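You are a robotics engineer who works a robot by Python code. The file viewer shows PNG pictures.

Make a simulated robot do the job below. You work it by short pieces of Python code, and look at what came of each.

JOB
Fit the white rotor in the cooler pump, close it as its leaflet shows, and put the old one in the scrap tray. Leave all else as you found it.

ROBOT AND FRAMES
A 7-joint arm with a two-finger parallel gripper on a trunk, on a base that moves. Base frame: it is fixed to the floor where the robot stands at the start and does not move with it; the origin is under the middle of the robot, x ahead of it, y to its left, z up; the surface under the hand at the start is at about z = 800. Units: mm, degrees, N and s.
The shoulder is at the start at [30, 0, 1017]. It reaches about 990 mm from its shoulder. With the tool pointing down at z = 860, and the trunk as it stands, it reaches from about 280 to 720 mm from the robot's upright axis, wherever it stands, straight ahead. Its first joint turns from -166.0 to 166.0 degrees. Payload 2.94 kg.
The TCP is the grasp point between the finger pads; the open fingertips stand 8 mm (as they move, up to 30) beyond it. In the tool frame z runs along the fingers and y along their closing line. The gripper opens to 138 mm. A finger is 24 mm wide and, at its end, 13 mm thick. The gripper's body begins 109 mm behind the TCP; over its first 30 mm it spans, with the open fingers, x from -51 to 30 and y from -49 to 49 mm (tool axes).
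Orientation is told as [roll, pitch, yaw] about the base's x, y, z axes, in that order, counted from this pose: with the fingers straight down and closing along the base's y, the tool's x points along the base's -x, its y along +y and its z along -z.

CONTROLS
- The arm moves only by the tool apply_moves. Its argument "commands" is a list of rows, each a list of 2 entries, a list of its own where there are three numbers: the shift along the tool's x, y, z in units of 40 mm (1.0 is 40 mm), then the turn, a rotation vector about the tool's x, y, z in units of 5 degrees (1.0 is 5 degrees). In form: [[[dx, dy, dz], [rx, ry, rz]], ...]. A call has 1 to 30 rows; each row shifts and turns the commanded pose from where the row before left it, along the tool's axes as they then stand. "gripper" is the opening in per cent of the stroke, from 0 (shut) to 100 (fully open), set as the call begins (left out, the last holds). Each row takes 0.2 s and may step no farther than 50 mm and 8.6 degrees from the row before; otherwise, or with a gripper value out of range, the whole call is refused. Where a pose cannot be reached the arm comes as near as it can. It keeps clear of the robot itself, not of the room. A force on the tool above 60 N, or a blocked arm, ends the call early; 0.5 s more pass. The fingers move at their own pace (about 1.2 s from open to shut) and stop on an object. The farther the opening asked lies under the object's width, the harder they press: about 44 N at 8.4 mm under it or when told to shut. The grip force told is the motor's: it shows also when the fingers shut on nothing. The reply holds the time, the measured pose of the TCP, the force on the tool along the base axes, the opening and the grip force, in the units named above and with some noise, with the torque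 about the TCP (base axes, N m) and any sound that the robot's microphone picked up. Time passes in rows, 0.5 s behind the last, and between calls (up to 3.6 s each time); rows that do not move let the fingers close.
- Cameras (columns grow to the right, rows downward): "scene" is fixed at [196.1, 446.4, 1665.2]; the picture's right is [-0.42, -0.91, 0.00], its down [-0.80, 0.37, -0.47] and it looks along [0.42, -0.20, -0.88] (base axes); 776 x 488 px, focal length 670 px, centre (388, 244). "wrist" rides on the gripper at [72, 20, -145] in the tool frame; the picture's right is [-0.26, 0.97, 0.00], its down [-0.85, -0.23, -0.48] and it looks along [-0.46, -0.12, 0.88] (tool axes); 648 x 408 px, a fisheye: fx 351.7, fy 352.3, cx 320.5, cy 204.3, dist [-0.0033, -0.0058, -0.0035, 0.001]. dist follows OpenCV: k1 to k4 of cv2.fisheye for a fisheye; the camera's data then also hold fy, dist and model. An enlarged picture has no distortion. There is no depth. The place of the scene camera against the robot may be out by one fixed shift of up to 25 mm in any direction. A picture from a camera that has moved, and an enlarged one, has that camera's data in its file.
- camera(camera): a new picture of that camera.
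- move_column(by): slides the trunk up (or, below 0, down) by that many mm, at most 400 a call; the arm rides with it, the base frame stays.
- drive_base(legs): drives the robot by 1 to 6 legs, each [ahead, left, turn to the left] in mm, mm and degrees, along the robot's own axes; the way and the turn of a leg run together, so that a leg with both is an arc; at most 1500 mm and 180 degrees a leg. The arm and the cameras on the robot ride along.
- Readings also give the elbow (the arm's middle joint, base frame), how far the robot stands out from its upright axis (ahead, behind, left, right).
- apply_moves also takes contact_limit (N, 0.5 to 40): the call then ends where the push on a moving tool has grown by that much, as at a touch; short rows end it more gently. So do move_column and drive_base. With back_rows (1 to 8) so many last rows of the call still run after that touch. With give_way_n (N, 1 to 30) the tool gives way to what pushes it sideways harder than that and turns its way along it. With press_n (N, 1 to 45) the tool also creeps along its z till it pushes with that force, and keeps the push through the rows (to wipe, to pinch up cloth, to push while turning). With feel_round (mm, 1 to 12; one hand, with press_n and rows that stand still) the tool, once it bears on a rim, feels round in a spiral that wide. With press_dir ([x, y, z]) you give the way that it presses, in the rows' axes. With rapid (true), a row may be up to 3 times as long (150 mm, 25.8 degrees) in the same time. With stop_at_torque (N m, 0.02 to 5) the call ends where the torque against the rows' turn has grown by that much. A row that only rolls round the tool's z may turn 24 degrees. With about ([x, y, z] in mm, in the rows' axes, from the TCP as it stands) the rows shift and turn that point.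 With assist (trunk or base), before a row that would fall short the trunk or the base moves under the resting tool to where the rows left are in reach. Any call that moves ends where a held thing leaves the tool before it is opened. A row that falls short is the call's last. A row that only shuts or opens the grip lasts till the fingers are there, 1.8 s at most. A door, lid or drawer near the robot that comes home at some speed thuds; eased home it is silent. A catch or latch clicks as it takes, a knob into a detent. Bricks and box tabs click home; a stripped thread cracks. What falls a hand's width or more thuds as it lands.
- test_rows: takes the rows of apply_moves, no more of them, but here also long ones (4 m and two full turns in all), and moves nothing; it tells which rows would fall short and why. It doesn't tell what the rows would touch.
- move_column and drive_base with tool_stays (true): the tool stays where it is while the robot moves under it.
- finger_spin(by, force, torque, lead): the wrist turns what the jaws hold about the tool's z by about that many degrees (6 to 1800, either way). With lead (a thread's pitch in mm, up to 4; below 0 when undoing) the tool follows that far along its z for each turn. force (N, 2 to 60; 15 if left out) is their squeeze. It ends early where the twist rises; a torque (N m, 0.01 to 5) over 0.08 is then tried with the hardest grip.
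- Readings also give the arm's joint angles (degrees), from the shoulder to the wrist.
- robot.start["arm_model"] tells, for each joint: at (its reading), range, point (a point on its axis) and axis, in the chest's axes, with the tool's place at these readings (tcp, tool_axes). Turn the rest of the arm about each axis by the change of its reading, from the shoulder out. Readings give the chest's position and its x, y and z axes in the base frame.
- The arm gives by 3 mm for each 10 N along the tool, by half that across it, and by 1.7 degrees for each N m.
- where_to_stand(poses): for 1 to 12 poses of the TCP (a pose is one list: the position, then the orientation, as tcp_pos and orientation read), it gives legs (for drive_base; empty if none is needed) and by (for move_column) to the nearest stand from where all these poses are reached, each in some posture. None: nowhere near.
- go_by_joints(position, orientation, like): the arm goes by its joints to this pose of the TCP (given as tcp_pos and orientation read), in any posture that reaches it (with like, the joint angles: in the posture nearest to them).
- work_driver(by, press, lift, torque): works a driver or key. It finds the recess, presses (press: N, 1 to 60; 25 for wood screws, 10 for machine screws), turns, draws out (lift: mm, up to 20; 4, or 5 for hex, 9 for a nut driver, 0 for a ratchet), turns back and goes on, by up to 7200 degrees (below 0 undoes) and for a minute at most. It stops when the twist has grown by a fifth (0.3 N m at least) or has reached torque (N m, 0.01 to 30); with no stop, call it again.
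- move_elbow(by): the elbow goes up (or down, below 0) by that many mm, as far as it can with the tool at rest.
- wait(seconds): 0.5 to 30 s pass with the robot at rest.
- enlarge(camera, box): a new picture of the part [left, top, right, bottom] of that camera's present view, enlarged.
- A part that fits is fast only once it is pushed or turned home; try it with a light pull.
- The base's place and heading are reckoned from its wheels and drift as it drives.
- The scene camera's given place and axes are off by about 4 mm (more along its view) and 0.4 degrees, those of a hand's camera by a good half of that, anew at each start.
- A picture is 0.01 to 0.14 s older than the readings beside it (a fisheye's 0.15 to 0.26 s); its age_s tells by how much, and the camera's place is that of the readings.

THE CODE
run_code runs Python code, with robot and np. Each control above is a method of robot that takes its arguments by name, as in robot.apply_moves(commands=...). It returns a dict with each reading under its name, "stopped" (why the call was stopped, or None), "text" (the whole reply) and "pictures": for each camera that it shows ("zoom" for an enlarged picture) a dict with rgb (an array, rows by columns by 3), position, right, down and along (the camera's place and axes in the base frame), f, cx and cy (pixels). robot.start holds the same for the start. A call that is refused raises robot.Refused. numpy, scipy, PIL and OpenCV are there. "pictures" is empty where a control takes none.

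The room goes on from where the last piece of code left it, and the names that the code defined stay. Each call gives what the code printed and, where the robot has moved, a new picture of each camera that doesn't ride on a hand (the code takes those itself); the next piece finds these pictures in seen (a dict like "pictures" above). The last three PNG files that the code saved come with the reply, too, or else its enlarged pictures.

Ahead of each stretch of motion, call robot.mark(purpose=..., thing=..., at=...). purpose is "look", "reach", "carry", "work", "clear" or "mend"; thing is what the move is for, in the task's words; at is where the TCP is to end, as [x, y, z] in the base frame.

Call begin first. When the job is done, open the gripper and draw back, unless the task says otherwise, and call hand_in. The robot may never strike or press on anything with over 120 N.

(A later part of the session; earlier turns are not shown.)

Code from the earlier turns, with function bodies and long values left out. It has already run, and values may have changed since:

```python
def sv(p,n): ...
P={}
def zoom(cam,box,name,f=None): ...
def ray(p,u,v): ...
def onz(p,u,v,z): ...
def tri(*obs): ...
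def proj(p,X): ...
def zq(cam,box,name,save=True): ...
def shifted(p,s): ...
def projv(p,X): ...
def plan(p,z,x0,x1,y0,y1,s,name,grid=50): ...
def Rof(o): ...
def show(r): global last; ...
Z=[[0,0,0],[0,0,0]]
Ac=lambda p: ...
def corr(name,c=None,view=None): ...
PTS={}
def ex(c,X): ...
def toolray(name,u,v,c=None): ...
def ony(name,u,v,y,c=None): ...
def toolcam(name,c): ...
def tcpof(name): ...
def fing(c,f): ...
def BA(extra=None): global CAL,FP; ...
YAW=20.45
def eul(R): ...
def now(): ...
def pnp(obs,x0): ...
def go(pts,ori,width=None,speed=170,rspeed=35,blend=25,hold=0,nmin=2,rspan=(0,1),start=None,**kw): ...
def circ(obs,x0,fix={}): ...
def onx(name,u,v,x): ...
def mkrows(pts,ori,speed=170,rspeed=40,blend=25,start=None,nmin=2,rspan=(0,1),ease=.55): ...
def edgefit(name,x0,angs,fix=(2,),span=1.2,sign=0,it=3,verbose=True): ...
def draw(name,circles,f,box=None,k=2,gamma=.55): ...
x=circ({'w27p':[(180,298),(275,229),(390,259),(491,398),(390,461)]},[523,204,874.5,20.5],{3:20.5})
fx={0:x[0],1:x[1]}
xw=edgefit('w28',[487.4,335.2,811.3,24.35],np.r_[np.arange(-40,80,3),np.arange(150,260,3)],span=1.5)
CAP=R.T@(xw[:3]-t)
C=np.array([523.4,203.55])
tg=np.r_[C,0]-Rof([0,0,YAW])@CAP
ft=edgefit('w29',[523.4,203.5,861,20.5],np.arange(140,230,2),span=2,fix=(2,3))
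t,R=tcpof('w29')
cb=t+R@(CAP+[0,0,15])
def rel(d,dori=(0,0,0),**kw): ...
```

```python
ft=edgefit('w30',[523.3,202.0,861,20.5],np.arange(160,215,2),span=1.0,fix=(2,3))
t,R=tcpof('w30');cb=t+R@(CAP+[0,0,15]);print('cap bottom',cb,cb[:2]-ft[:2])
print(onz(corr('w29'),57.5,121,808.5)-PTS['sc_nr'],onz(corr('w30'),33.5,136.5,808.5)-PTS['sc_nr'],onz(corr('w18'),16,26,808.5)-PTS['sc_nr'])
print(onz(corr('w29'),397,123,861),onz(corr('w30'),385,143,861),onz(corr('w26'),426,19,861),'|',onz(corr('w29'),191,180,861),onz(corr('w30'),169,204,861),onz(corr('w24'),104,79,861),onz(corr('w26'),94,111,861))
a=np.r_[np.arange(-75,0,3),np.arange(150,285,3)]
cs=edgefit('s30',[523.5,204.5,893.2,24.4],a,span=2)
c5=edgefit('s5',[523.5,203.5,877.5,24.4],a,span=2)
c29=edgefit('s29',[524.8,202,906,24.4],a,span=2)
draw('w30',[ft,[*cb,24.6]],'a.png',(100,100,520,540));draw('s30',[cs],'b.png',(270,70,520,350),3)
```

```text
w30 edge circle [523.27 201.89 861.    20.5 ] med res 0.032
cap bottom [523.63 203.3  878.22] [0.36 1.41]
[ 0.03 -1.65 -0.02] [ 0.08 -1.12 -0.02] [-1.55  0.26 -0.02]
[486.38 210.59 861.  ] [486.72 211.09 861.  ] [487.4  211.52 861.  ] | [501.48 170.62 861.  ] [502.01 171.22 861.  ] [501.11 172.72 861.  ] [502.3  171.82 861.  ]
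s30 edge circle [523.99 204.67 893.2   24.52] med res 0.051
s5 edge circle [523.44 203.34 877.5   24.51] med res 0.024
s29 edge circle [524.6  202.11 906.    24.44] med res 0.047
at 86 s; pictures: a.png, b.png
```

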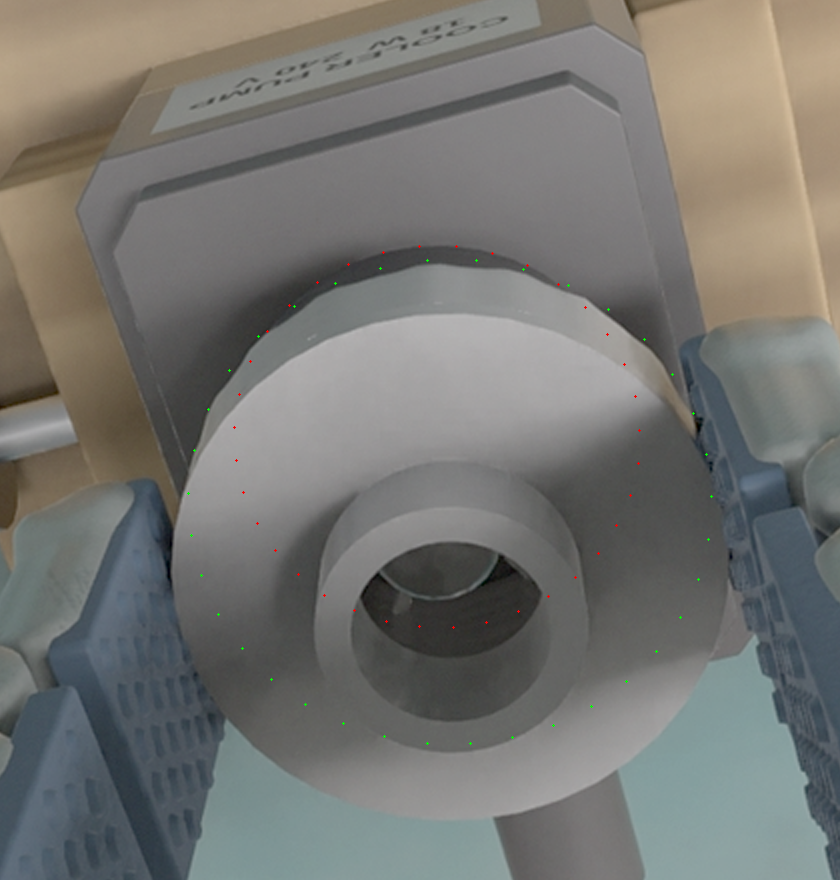

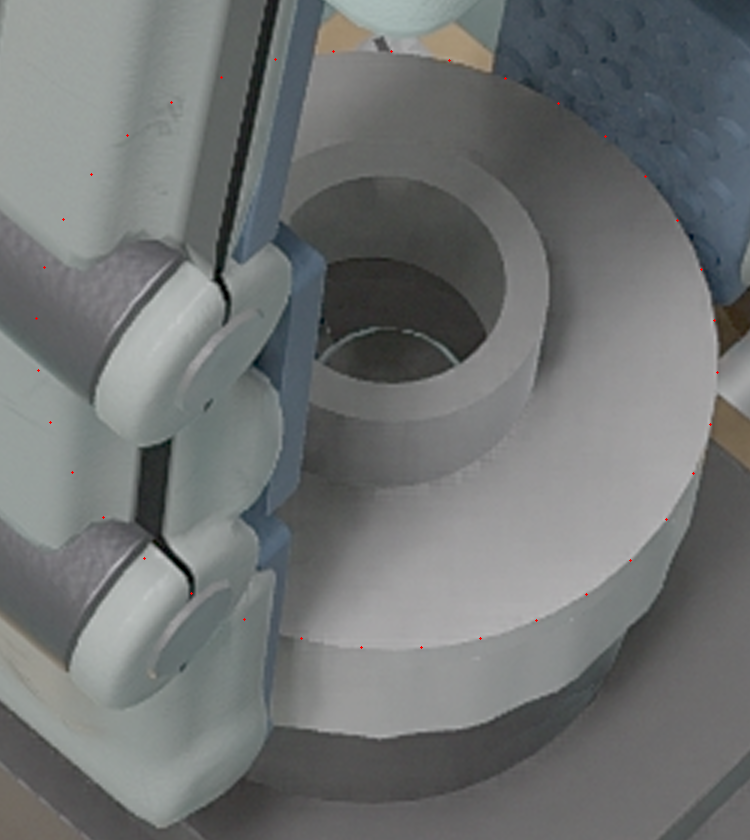

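```python
rel([[-0.45,-1.35,-1.5],[-0.45,-1.35,-15]],(0.1,-0.1,0),speed=12,blend=0.5,contact_limit=6)
zq('wrist',[220,70,420,260],'w31');zq('scene',[385,205,515,287],'s31')
t,R=tcpof('w31');print(t+R@CAP)
cs=edgefit('s31',[523.5,203.4,t[2]-22,24.5],a,span=2)
```

```text
t 88.3 tcp [522.2, 203.3, 905.5] ori [-0.1, 0.1, 20.4] F [0.6, -1.0, -0.5] T [0.0, -0.01, 0.01] w 48.7 gf 43.5 stop stopped in row 9: the force on the tool changed by as much as was asked; the commanded pose now lies on the row's line, as far along as the tool got
  q [-19.9, 29.8, 3.4, 88.7, -1.9, 61.7, 3.3] base [0.5, 2.0, -0.1] chest [-0.3, 0.2, 1017.3]
  >> ["joints allow a turn about the tool's z of: [210.0, -210.0]", "stopped in row 9: the force on the tool changed by as much as was asked; the commanded pose now lies on the row's line, as far along as the tool got"]
  cam-pose [521.23 203.2  906.13] [-0.14  0.05 20.39]
[521.88 203.33 884.13]
s31 edge circle [522.49 204.05 884.13  24.43] med res 0.04
at 88 s; pictures: scene, w31.png, s31.png
```

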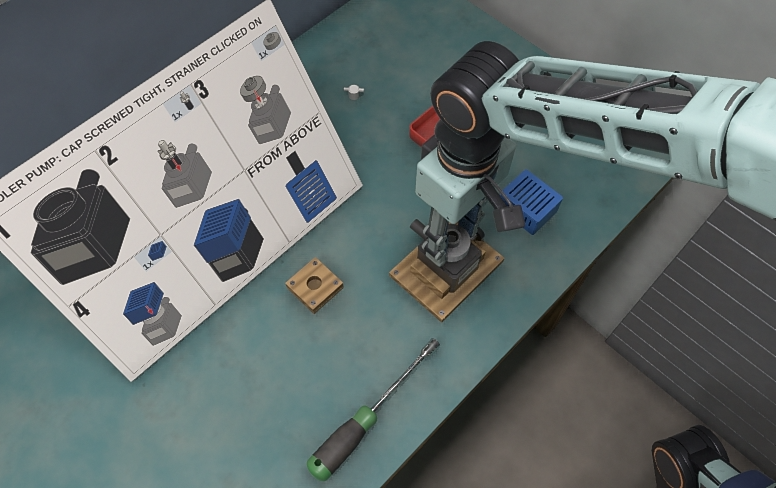

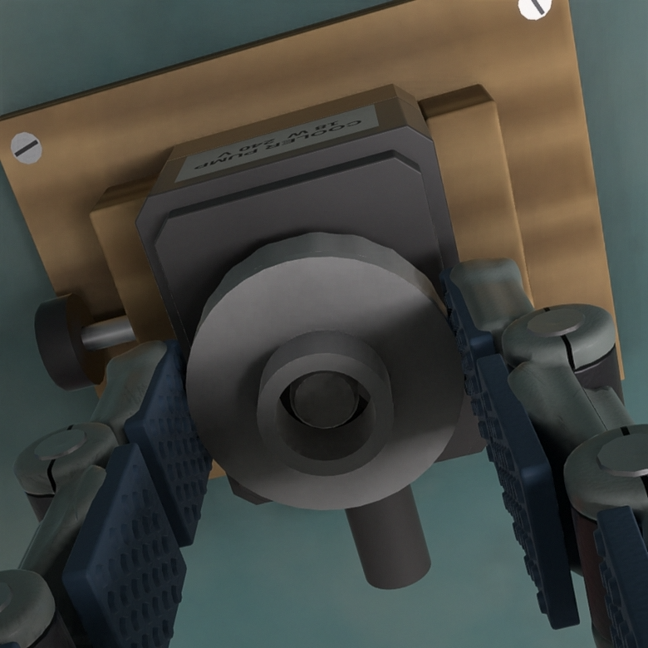

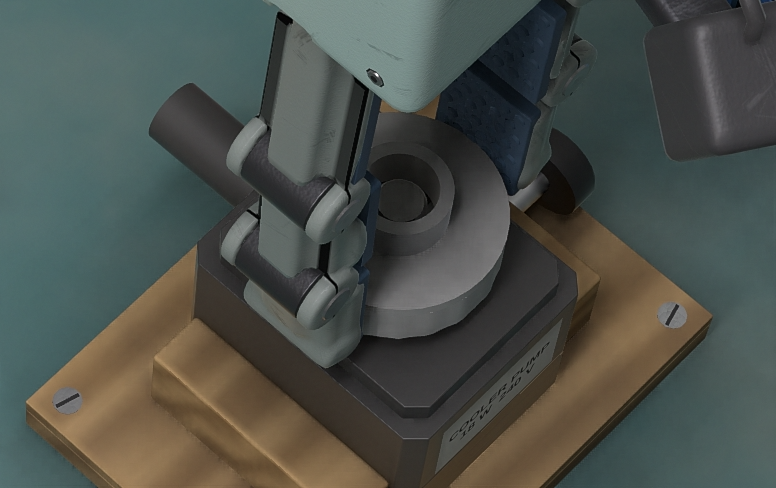

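```python
robot.mark(purpose='work',thing='cap: screw it tight',at=[522.7,203.3,900])
r=show(robot.finger_spin(by=900,force=20,torque=0.9,lead=3));print(now())
zq('wrist',[220,70,420,260],'w32');zq('scene',[385,205,515,287],'s32')
```

```text
t 117.4 tcp [522.8, 203.2, 899.7] ori [0.3, 0.3, -15.9] F [-0.2, -0.2, -0.1] T [0.01, 0.0, 0.05] w 72.4 gf 0.0 stop the twist at the wrist rose to the torque asked for
  q [-27.3, 30.2, -7.0, 89.0, 4.4, 61.1, 35.0] base [0.5, 2.0, -0.1] chest [-0.3, 0.2, 1017.4]
  >> ['mean force: [-0.09, 0.19, -0.16]', 'fingers rolled: 569.0', 'strokes: 6', 'stopped: the twist at the wrist rose to the torque asked for']
(array([523.36, 203.74, 900.01]), array([  0.14,   0.15, -15.92]))
at 117 s; pictures: scene, w32.png, s32.png
```

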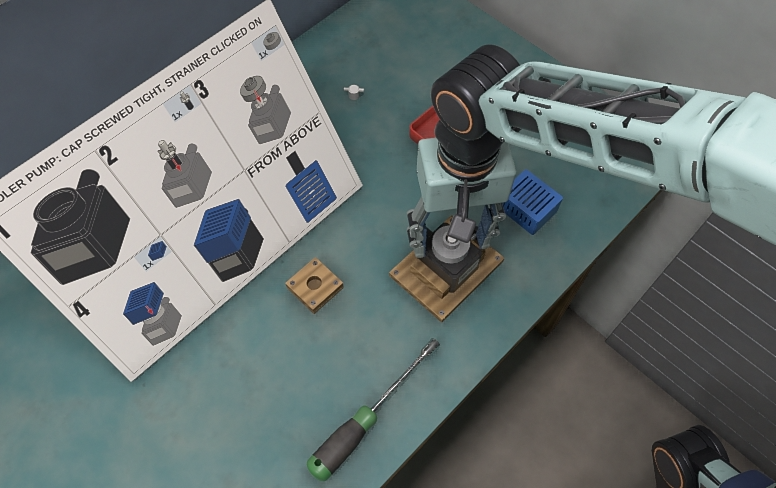

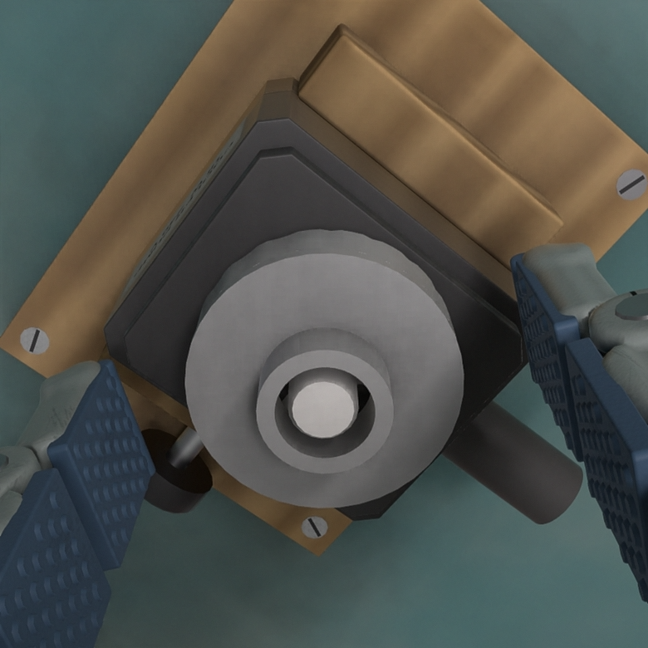

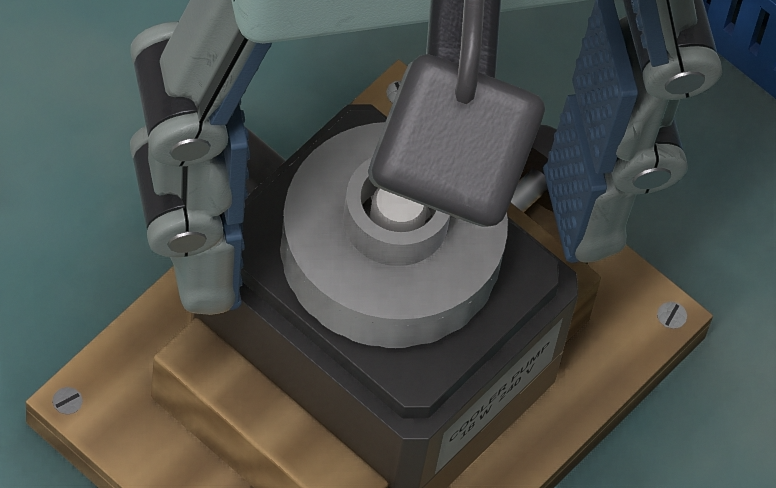

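```python
a2=np.arange(0,225,2)
for n in ('s5','s32'): edgefit(n,[523.45,203.35,877.5,24.5],a2,span=.6,fix=(2,3))
a3=np.arange(130,225,2)
for n in ('s5','s9','s10','s32'): edgefit(n,[523.45,203.35,877.5,24.5],a3,span=2,fix=(2,3))
sv(P['s20s'],'a.png');sv(P['w7'],'b.png');print(tcpof('w7')[0])
```

```text
s5 edge circle [523.42 203.42 877.5   24.5 ] med res 0.025
s32 edge circle [523.42 203.41 877.5   24.5 ] med res 0.025
s5 edge circle [523.42 203.39 877.5   24.5 ] med res 0.023
s9 edge circle [523.41 203.38 877.5   24.5 ] med res 0.025
s10 edge circle [524.63 202.43 877.5   24.5 ] med res 0.024
s32 edge circle [523.42 203.37 877.5   24.5 ] med res 0.025
[561.28  49.73 843.17]
at 117 s; pictures: a.png, b.png
```

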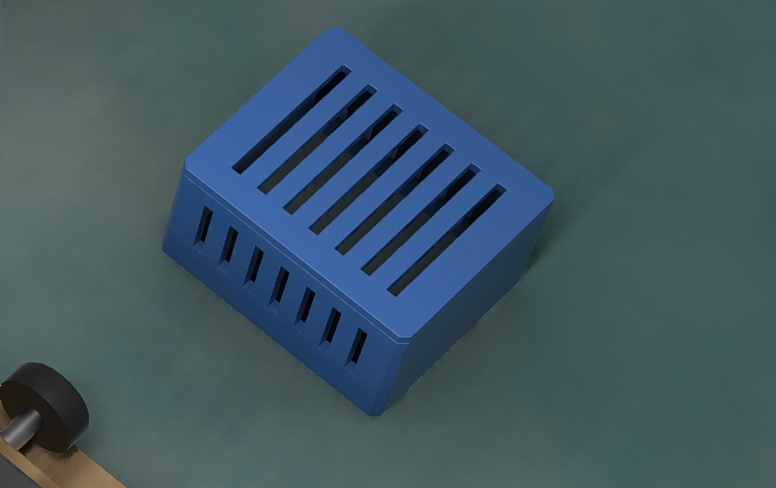

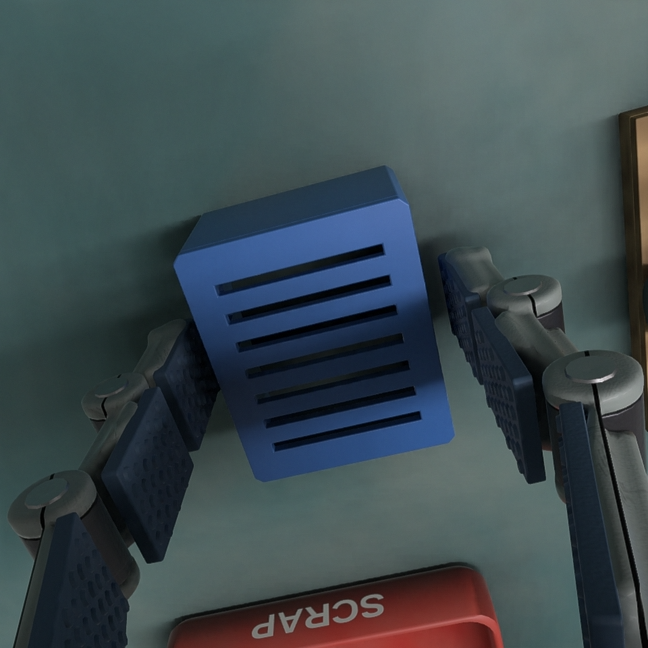

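```python
KS=('sl_nr','sl_nl','sl_fr','sl_fl')
def spose(n,uvs,z):
    X=np.array([onz(corr(n),u,v,z) for u,v in uvs]);d=X[2]+X[3]-X[0]-X[1];e=X[1]+X[3]-X[0]-X[2]
    y1=np.degrees(np.arctan2(d[1],d[0]));y2=np.degrees(np.arctan2(-e[0],e[1]))
    print(n,X.mean(0),'yaw',y1.round(2),y2.round(2),'size',(np.linalg.norm(d)/2).round(2),(np.linalg.norm(e)/2).round(2));return X.mean(0),(y1+y2)/2
spose('s_pump',[(555,196),(423,321),(380,53),(249,174)],892.4)
spose('w2',[(206,293),(378,249),(270,462),(420,429)],892.4)
A=[(508,189),(396,297),(344,64),(231,168)];B=[(215,285),(383,243),(275,452),(422,420)]
print([tri((corr('s20s'),*p),(corr('w7'),*q))[0] for p,q in zip(A,B)])
c1,y1=spose('s20s',A,835);c2,y2=spose('w7',B,835)
SK=(c1+c2)[:2]/2;SY=(y1+y2)/2
robot.mark(purpose='reach',thing='strainer',at=[*SK,836])
go([[523.4,203.6,950],[*SK,935],[*SK,880]],[0,0,SY],width=80,speed=160,blend=25,hold=2,rspan=(0.1,0.95))
zq('wrist',[170,60,470,300],'w33');zq('scene',[385,205,515,287],'s33');zq('wrist',[450,50,648,265],'w33p')
```

```text
s_pump [523.8  203.17 892.4 ] yaw 20.48 20.58 size 50.69 42.49
w2 [522.67 202.5  892.4 ] yaw 20.5 20.33 size 50.75 41.85
[array([543.69,  21.51, 835.89]), array([529.71,  60.79, 834.73]), array([591.73,  38.68, 834.96]), array([577.86,  78.09, 834.01])]
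s20s [561.02  49.72 835.  ] yaw 20.16 20.04 size 50.78 42.54
w7 [560.32  49.68 835.  ] yaw 19.97 19.96 size 50.7 41.71
t 119.9 tcp [559.5, 49.0, 880.5] ori [0.2, 0.1, 20.2] F [0.4, 0.5, -0.4] T [0.01, -0.01, 0.02] w 80.3 gf 0.1 stop None
  q [-7.1, 31.3, -2.6, 90.4, 1.8, 58.4, -16.3] base [0.5, 2.0, -0.1] chest [-0.4, 0.2, 1017.4]
  >> ['mean force: [0.08, 0.26, -0.01]', "joints allow a turn about the tool's z of: [230.0, -200.0]"]
  cam-pose [558.71  49.91 881.14] [ 0.12  0.06 20.23]
at 120 s; pictures: scene, w33.png, s33.png, w33p.png
```

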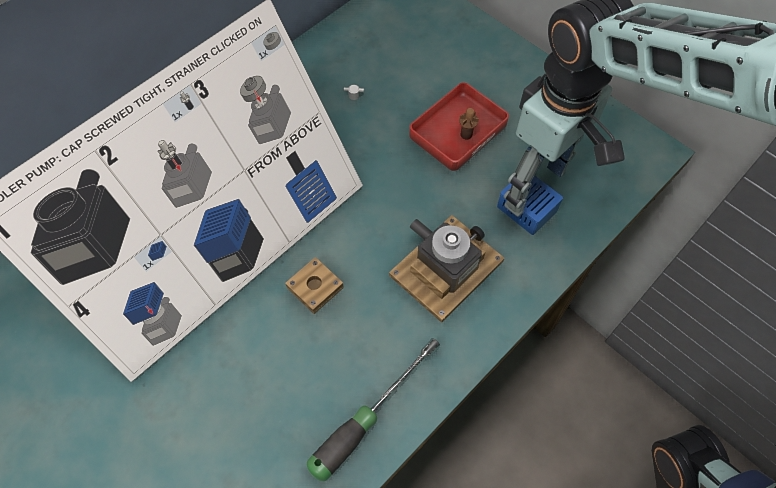

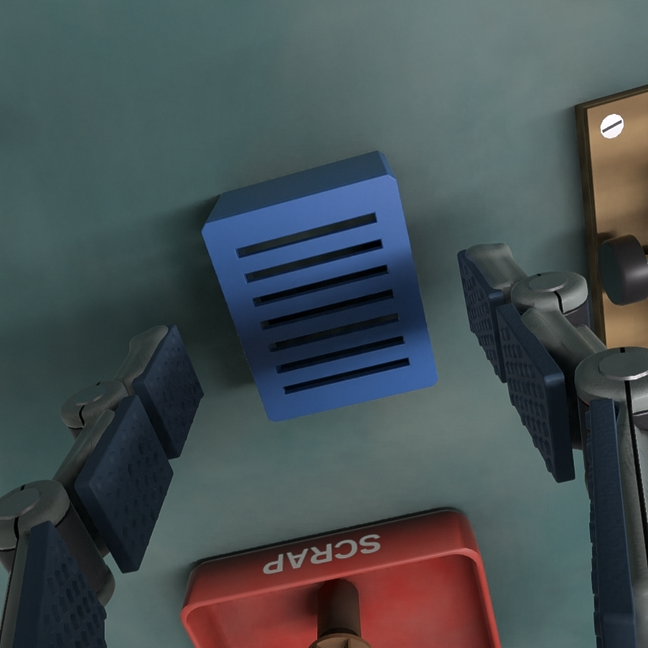

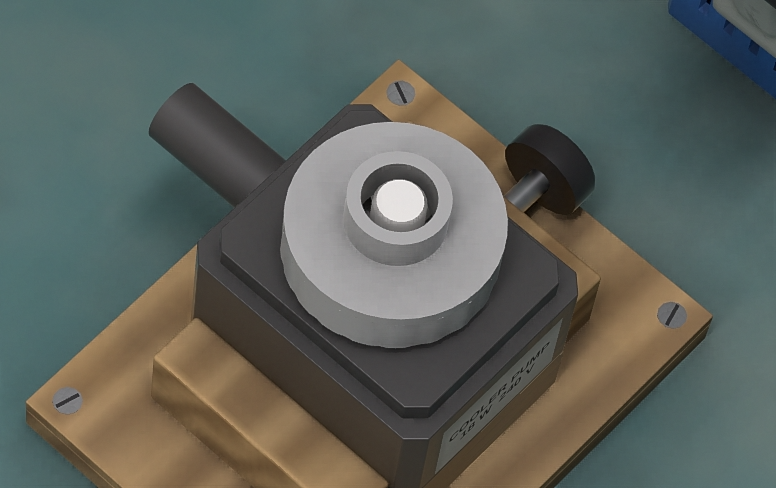

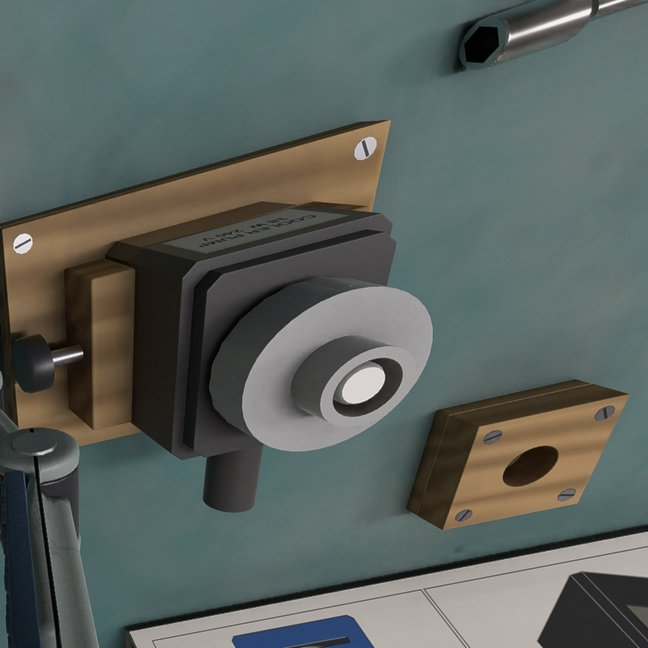

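```python
c3,y3=spose('w33',[(236,249),(375,212),(286,394),(409,365)],835)
go([[c3[0]-0.3,c3[1],836.5]],[0,0,y3],width=72,speed=65,hold=1)
show(robot.apply_moves(commands=[Z]*2,gripper=48/138*100));print(now())
zq('wrist',[170,60,470,300],'w34');zq('scene',[470,165,600,247],'s34')
```

```text
w33 [560.15  51.03 835.  ] yaw 20.04 20.13 size 51.02 41.8
t 121.3 tcp [560.7, 49.6, 834.1] ori [0.2, 0.1, 20.2] F [0.6, -0.3, 0.0] T [0.02, 0.0, -0.01] w 72.6 gf 0.0 stop None
  q [-7.0, 35.2, -2.4, 92.3, 2.0, 52.7, -16.3] base [0.5, 2.0, -0.1] chest [-0.3, 0.2, 1017.4]
  >> ["joints allow a turn about the tool's z of: [230.0, -200.0]"]
  cam-pose [561.2   50.59 834.86] [ 0.13 -0.05 20.04]
t 122.3 tcp [560.6, 49.6, 834.2] ori [0.2, 0.1, 20.2] F [0.5, -0.6, 0.6] T [-0.01, -0.06, 0.0] w 58.1 gf 35.9 stop None
  q [-7.0, 35.1, -2.4, 92.4, 2.0, 52.6, -16.3] base [0.5, 2.0, -0.1] chest [-0.3, 0.2, 1017.4]
  >> ['mean force: [0.0, 0.15, -0.04]', "joints allow a turn about the tool's z of: [230.0, -200.0]"]
(array([561.11,  50.64, 835.02]), array([ 0.1 , -0.09, 20.04]))
at 122 s; pictures: scene, w34.png, s34.png
```

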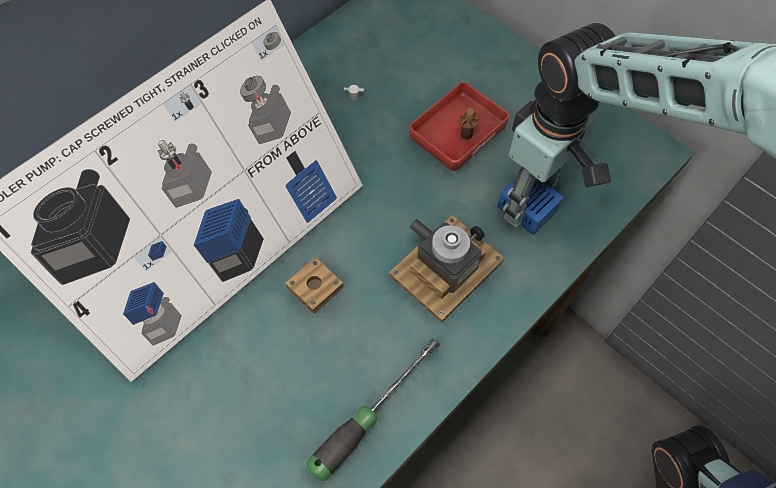

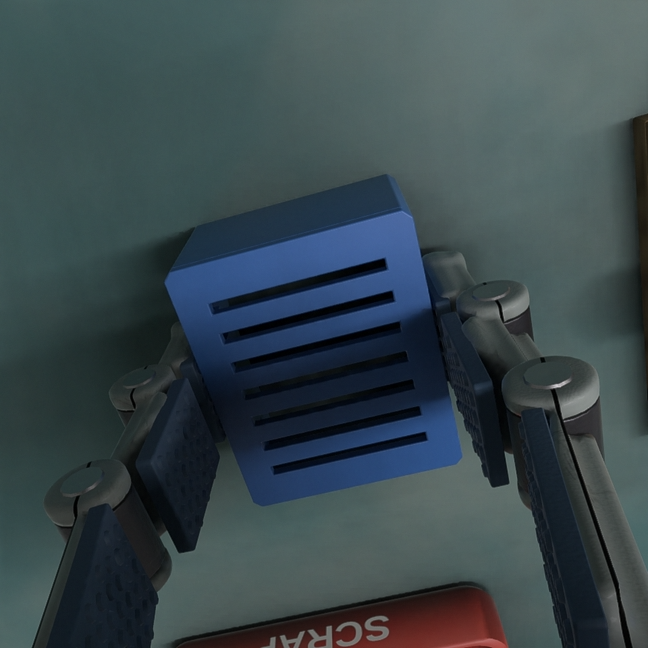

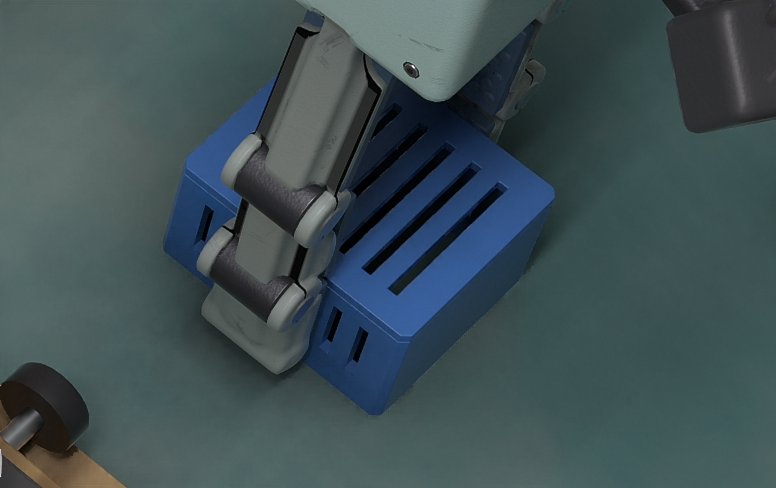

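```python
c4,y4=spose('w34',[(209,303),(384,258),(274,474),(428,440)],835)
t,R=tcpof('w34');STR=R.T@(c4-t);print(STR,y4-eul(R)[2])
tg=np.array([523.3,203.2,892.4])-Rof([0,0,20.5])@STR
robot.mark(purpose='carry',thing='strainer onto the cooler pump',at=tg.tolist())
go([[561,50.6,968],[tg[0],tg[1],968],[tg[0],tg[1],924]],[0,0,20.5],speed=150,blend=35,hold=2)
zq('wrist',[170,60,470,300],'w35');zq('scene',[385,205,515,287],'s35')
```

```text
w34 [561.43  50.76 835.  ] yaw 20.33 19.93 size 51.0 41.97
[-0.34  0.01  0.02] 0.08964054284041012
t 125.6 tcp [521.5, 200.8, 923.8] ori [0.2, 0.1, 20.1] F [-0.4, 0.4, -0.2] T [0.02, 0.01, 0.0] w 58.1 gf 35.9 stop None
  q [-21.2, 28.5, 1.3, 87.4, -0.5, 64.1, 2.5] base [0.5, 2.0, -0.1] chest [-0.3, 0.2, 1017.4]
  >> ['mean force: [0.17, -0.42, -0.45]', "joints allow a turn about the tool's z of: [210.0, -210.0]"]
  cam-pose [521.86 201.77 923.5 ] [-0.03  0.05 20.15]
at 126 s; pictures: scene, w35.png, s35.png
```

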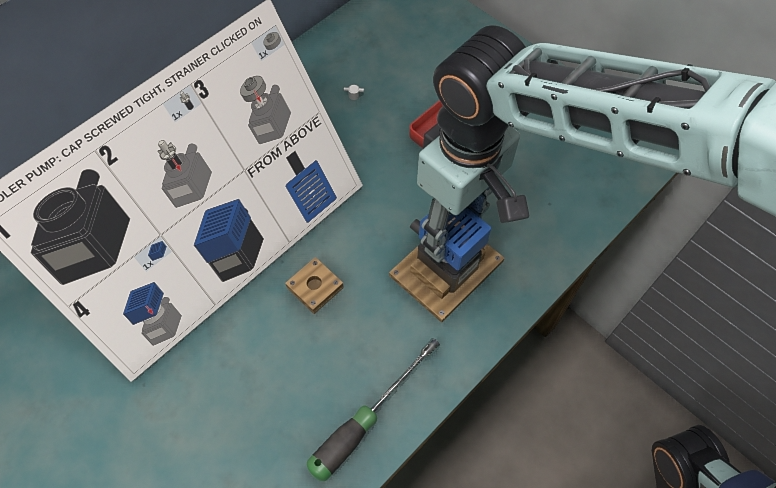

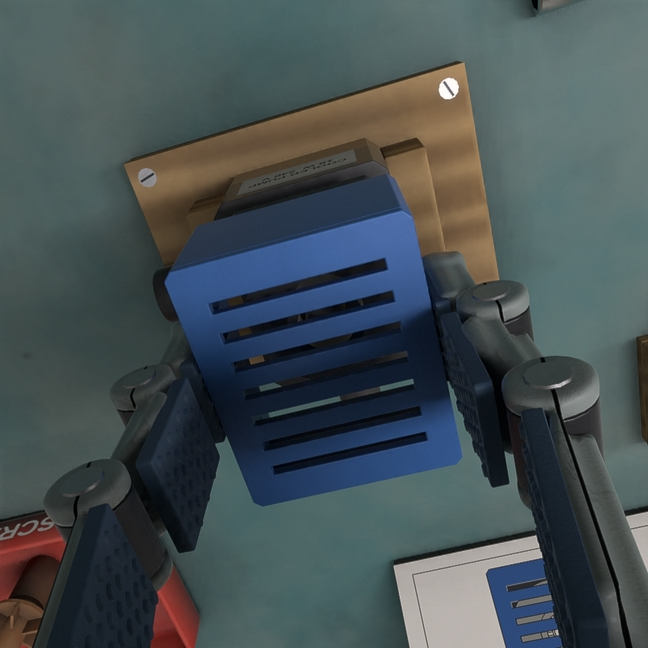

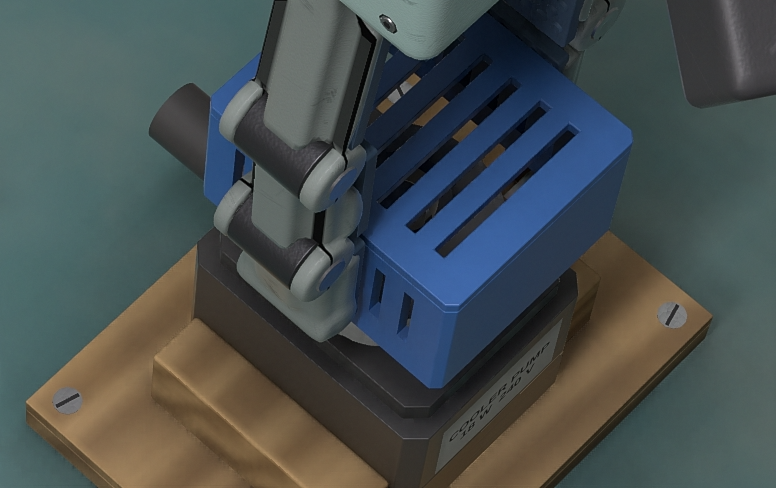

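```python
def scr(n,uvs): return np.array([onz(corr(n),u,v,808.5) for u,v in uvs])
ref=scr('w2',[(457.5,89.5),(124.5,185)]);cref,yref=spose('w2',[(206,293),(378,249),(270,462),(420,429)],892.4)
def off(n,uvs,sn=None,suv=None):
    t,R=tcpof(n);c=t+R@STR;s=scr(n,uvs);print('screw shift',s-ref)
    ang=lambda s:np.degrees(np.arctan2(-(s[0]-s[1])[0],(s[0]-s[1])[1]))
    print('wrist offset',c-cref-(s-ref).mean(0),'yaw',eul(R)[2]+0.05-yref-(ang(s)-ang(ref)))
    if sn:
        for uv,uv0 in zip(suv,[(555,196),(423,321)]): print('scene offset',onz(corr(sn),*uv,c[2])-onz(corr('s_pump'),*uv0,892.4))
off('w35',[(449,88.5),(147.5,178)],'s35',[(580,131),(444,259)])
```

```text
w2 [522.67 202.5  892.4 ] yaw 20.5 20.33 size 50.75 41.85
screw shift [[ 0.51  0.65  0.  ]
 [ 1.07 -0.2   0.  ]]
wrist offset [-1.29 -0.84 31.07] yaw -0.3255777154317876
scene offset [-1.83 -0.6  31.07]
scene offset [-1.81 -0.64 31.07]
at 126 s; pictures: none, as the robot has not moved
```

```python
rel([[1.3,0.7,-5],[1.3,0.7,-20.5]],(0,0,0.3),speed=30,blend=2,hold=2)
zq('wrist',[170,60,470,300],'w36');zq('scene',[385,205,515,287],'s36')
```

```text
t 127.2 tcp [525.2, 202.7, 904.4] ori [-0.2, -0.2, 20.6] F [-0.4, 0.5, -1.1] T [-0.03, 0.03, -0.01] w 58.1 gf 35.9 stop None
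  q [-21.5, 30.0, 1.3, 88.5, -0.9, 61.3, 2.4] base [0.5, 2.0, -0.1] chest [-0.3, 0.2, 1017.4]
  >> ['mean force: [0.16, -0.22, -0.47]', "joints allow a turn about the tool's z of: [210.0, -210.0]"]
  cam-pose [524.57 204.44 903.58] [-0.26 -0.28 20.64]
at 127 s; pictures: scene, w36.png, s36.png
```

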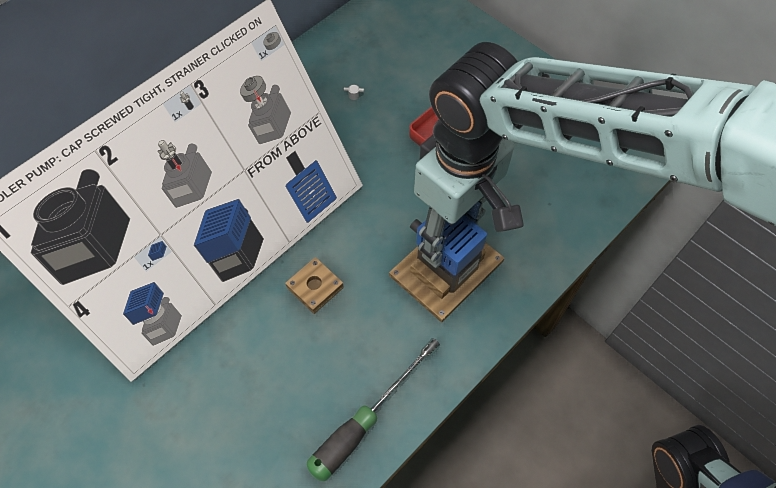

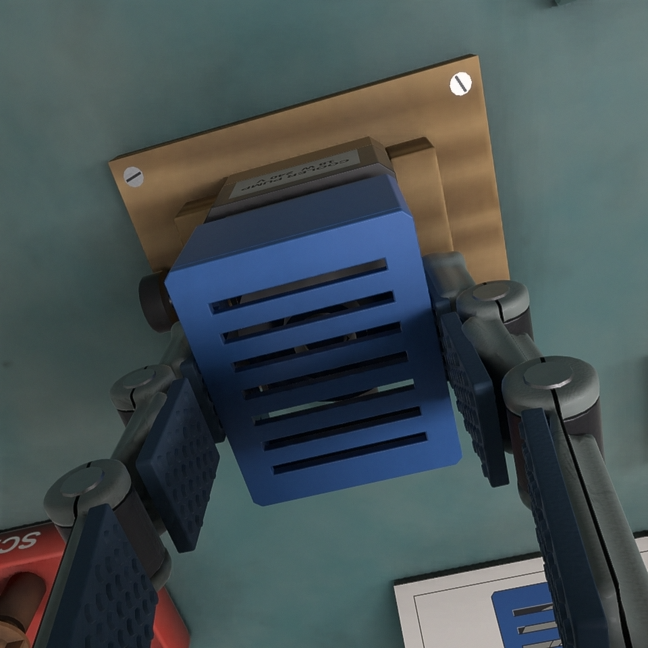

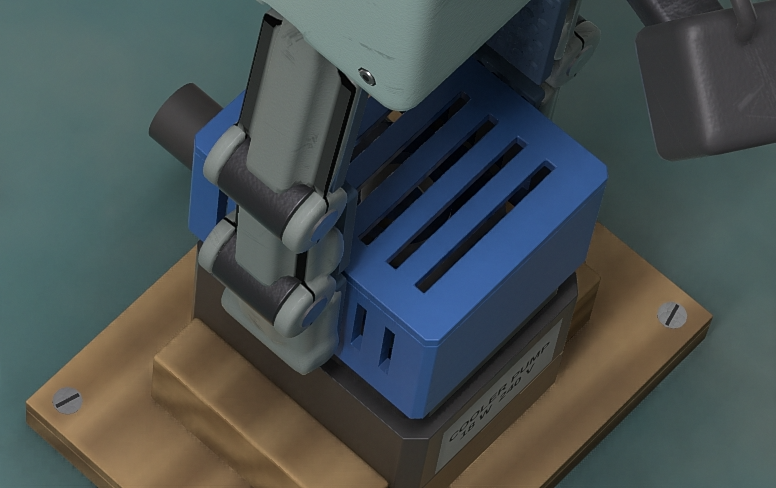

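```python
off('w36',[(461,83.5),(133.5,177)],'s36',[(556,167),(423,293)])
```

```text
screw shift [[0.35 2.66 0.  ]
 [0.66 2.   0.  ]]
wrist offset [ 1.7  -0.27 11.16] yaw 0.244195587361272
scene offset [ 1.36  0.57 11.16]
scene offset [ 1.3   0.5  11.16]
at 127 s; pictures: none, as the robot has not moved
```

```python
rel([[-1.4,-0.2,-2],[-1.4,-0.2,-15]],(0.1,0.15,-0.15),speed=11,blend=0.7,contact_limit=7)
zq('wrist',[170,60,470,300],'w37');zq('scene',[385,205,515,287],'s37')
```

```text
t 130.0 tcp [523.1, 202.6, 892.4] ori [0.2, -0.1, 20.7] F [0.6, 0.3, 0.8] T [0.02, -0.06, -0.04] w 58.1 gf 36.5 stop stopped in row 10: the force on the tool changed by as much as was asked; the commanded pose now lies on the row's line, as far along as the tool got
  q [-21.2, 30.6, 1.5, 89.3, -0.7, 60.0, 2.2] base [0.5, 2.0, -0.1] chest [-0.3, 0.2, 1017.3]
  >> ["joints allow a turn about the tool's z of: [210.0, -210.0]", 'heard: snap', "stopped in row 10: the force on the tool changed by as much as was asked; the commanded pose now lies on the row's line, as far along as the tool got"]
  cam-pose [522.7  203.31 893.35] [ 0.07  0.06 20.55]
at 130 s; pictures: scene, w37.png, s37.png
```

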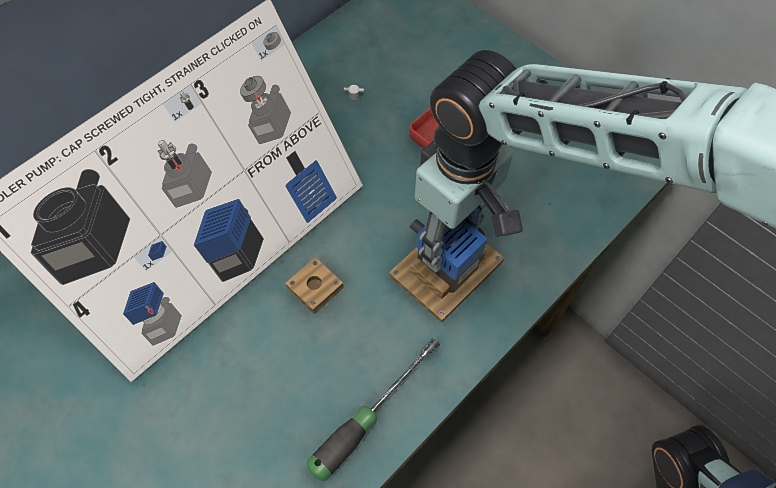

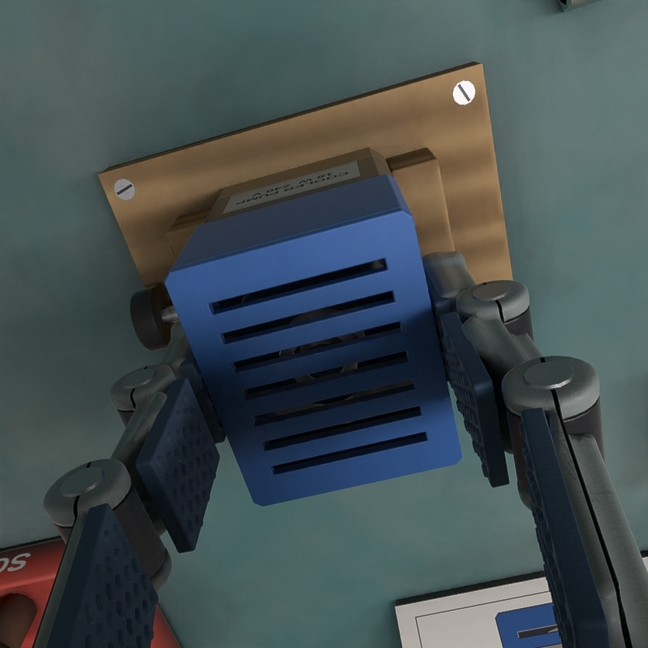

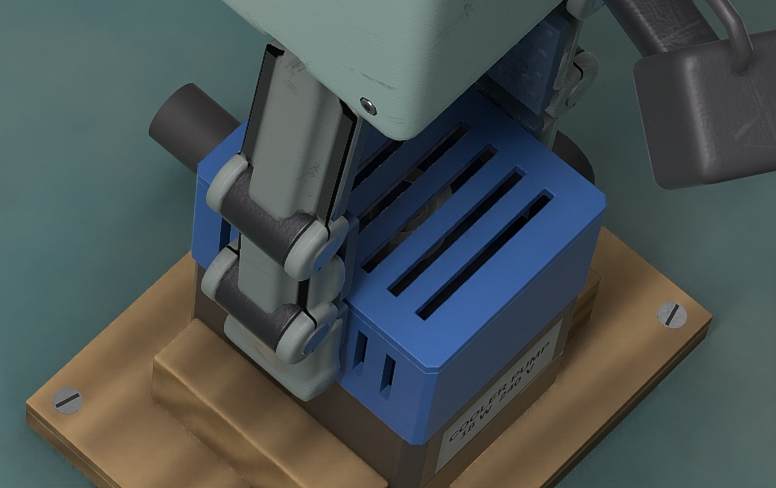

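```python
robot.mark(purpose='work',thing='strainer: press it home and try it with a light pull',at=[522.7,203.3,893])
show(robot.apply_moves(commands=[[[0,0,1.3/40],[0,0,0]]]*3+[Z]*2));print(now())
show(robot.apply_moves(commands=[[[0,0,-1.5/40],[0,0,0]]]*3+[[[0,0,-1.0/40],[0,0,0]]]+[Z]*3));print(now())
zq('scene',[385,205,515,287],'s38')
```

```text
t 131.0 tcp [523.1, 202.6, 892.3] ori [0.1, -0.1, 20.7] F [-0.7, -0.6, 9.4] T [-0.03, 0.03, -0.02] w 58.1 gf 35.8 stop None
  q [-21.2, 30.8, 1.5, 89.2, -0.7, 60.0, 2.2] base [0.5, 2.0, -0.1] chest [-0.4, -0.5, 1017.8]
  >> ['mean force: [-0.66, 0.12, 7.52]', "joints allow a turn about the tool's z of: [210.0, -210.0]"]
(array([522.73, 203.3 , 893.27]), array([ 0.06,  0.05, 20.55]))
t 132.5 tcp [523.1, 202.6, 892.3] ori [0.1, -0.1, 20.7] F [0.3, 0.4, -2.5] T [-0.01, -0.07, 0.0] w 58.1 gf 35.8 stop None
  q [-21.2, 30.6, 1.5, 89.4, -0.7, 60.0, 2.3] base [0.5, 2.0, -0.1] chest [-0.6, 0.2, 1017.8]
  >> ['mean force: [-0.04, -0.06, -2.65]', "joints allow a turn about the tool's z of: [210.0, -210.0]"]
(array([522.68, 203.35, 893.34]), array([ 0.05,  0.07, 20.56]))
at 133 s; pictures: scene, s38.png
```

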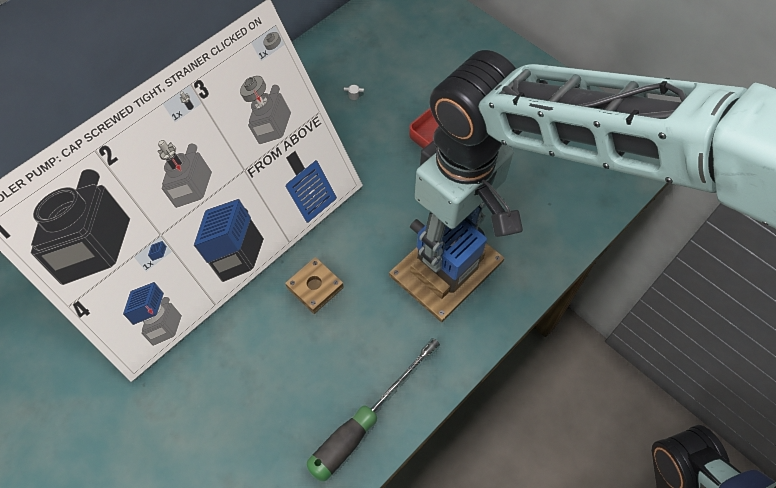

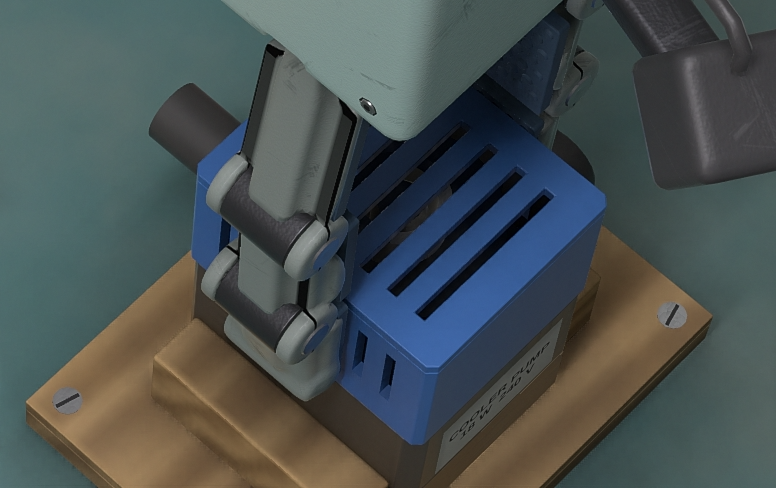

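```python
robot.mark(purpose='clear',thing='strainer of the cooler pump',at=[470,140,1030])
show(robot.apply_moves(commands=[Z],gripper=76/138*100))
go([[522.7,203.3,975],[470,140,1030]],[0,0,20.5],width=138,speed=150,blend=35,hold=1)
zq('scene',[385,205,515,287],'s39');zq('scene',[395,80,525,172],'s39t');zq('wrist',[280,80,480,260],'w39')
```

```text
t 133.3 tcp [523.5, 203.0, 893.8] ori [0.1, -0.1, 20.7] F [-0.8, -0.2, 0.5] T [0.02, 0.01, 0.0] w 75.5 gf 0.1 stop None
  q [-21.2, 30.6, 1.5, 89.2, -0.7, 60.2, 2.3] base [0.5, 2.0, -0.1] chest [-0.7, 0.1, 1017.8]
  >> ['mean force: [-0.02, -0.05, -0.92]', "joints allow a turn about the tool's z of: [210.0, -210.0]"]
t 135.5 tcp [469.6, 140.0, 1030.4] ori [-0.1, 0.2, 20.6] F [-0.6, 1.2, 0.2] T [0.0, 0.02, -0.01] w 137.6 gf 0.1 stop None
  q [-17.4, 13.2, 0.6, 91.8, -0.3, 75.1, -2.6] base [0.5, 2.0, -0.1] chest [-0.8, 0.1, 1017.8]
  >> ["joints allow a turn about the tool's z of: [180.0, -170.0]"]
  cam-pose [ 469.54  140.64 1030.29] [-0.31  0.06 20.5 ]
at 136 s; pictures: scene, s39.png, s39t.png, w39.png
```

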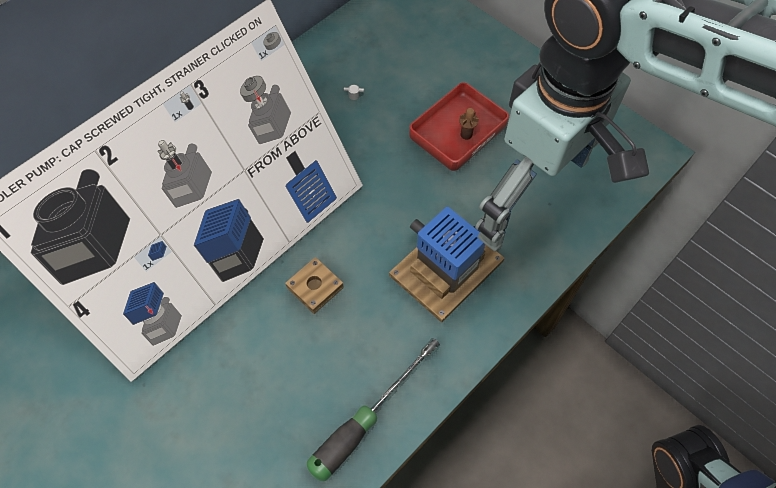

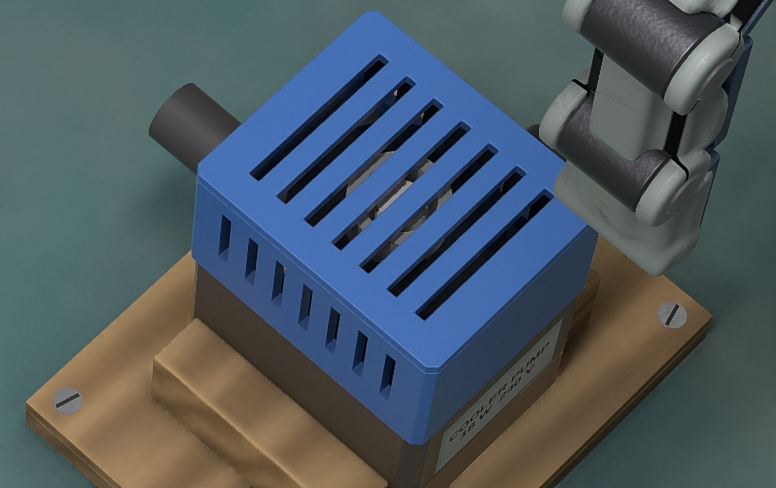

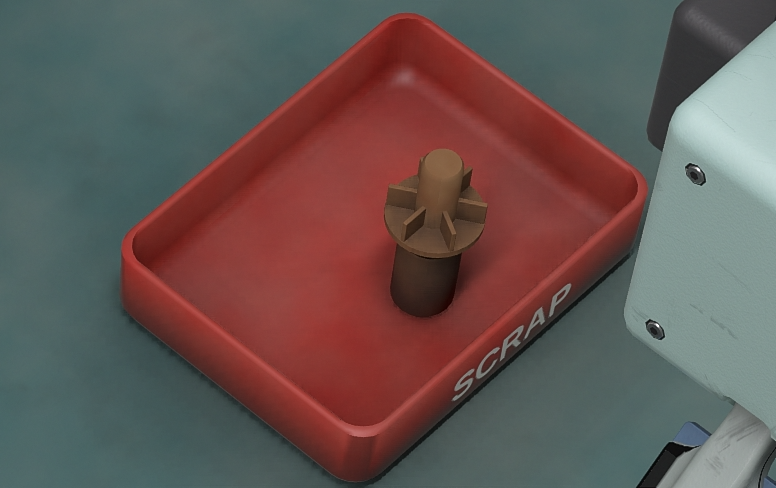

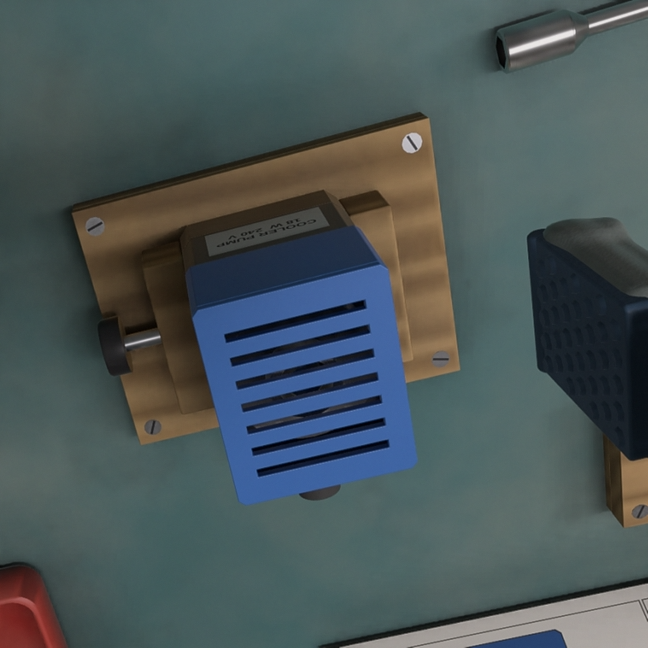

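Request:
hand_in()

```text
Handed in.
```

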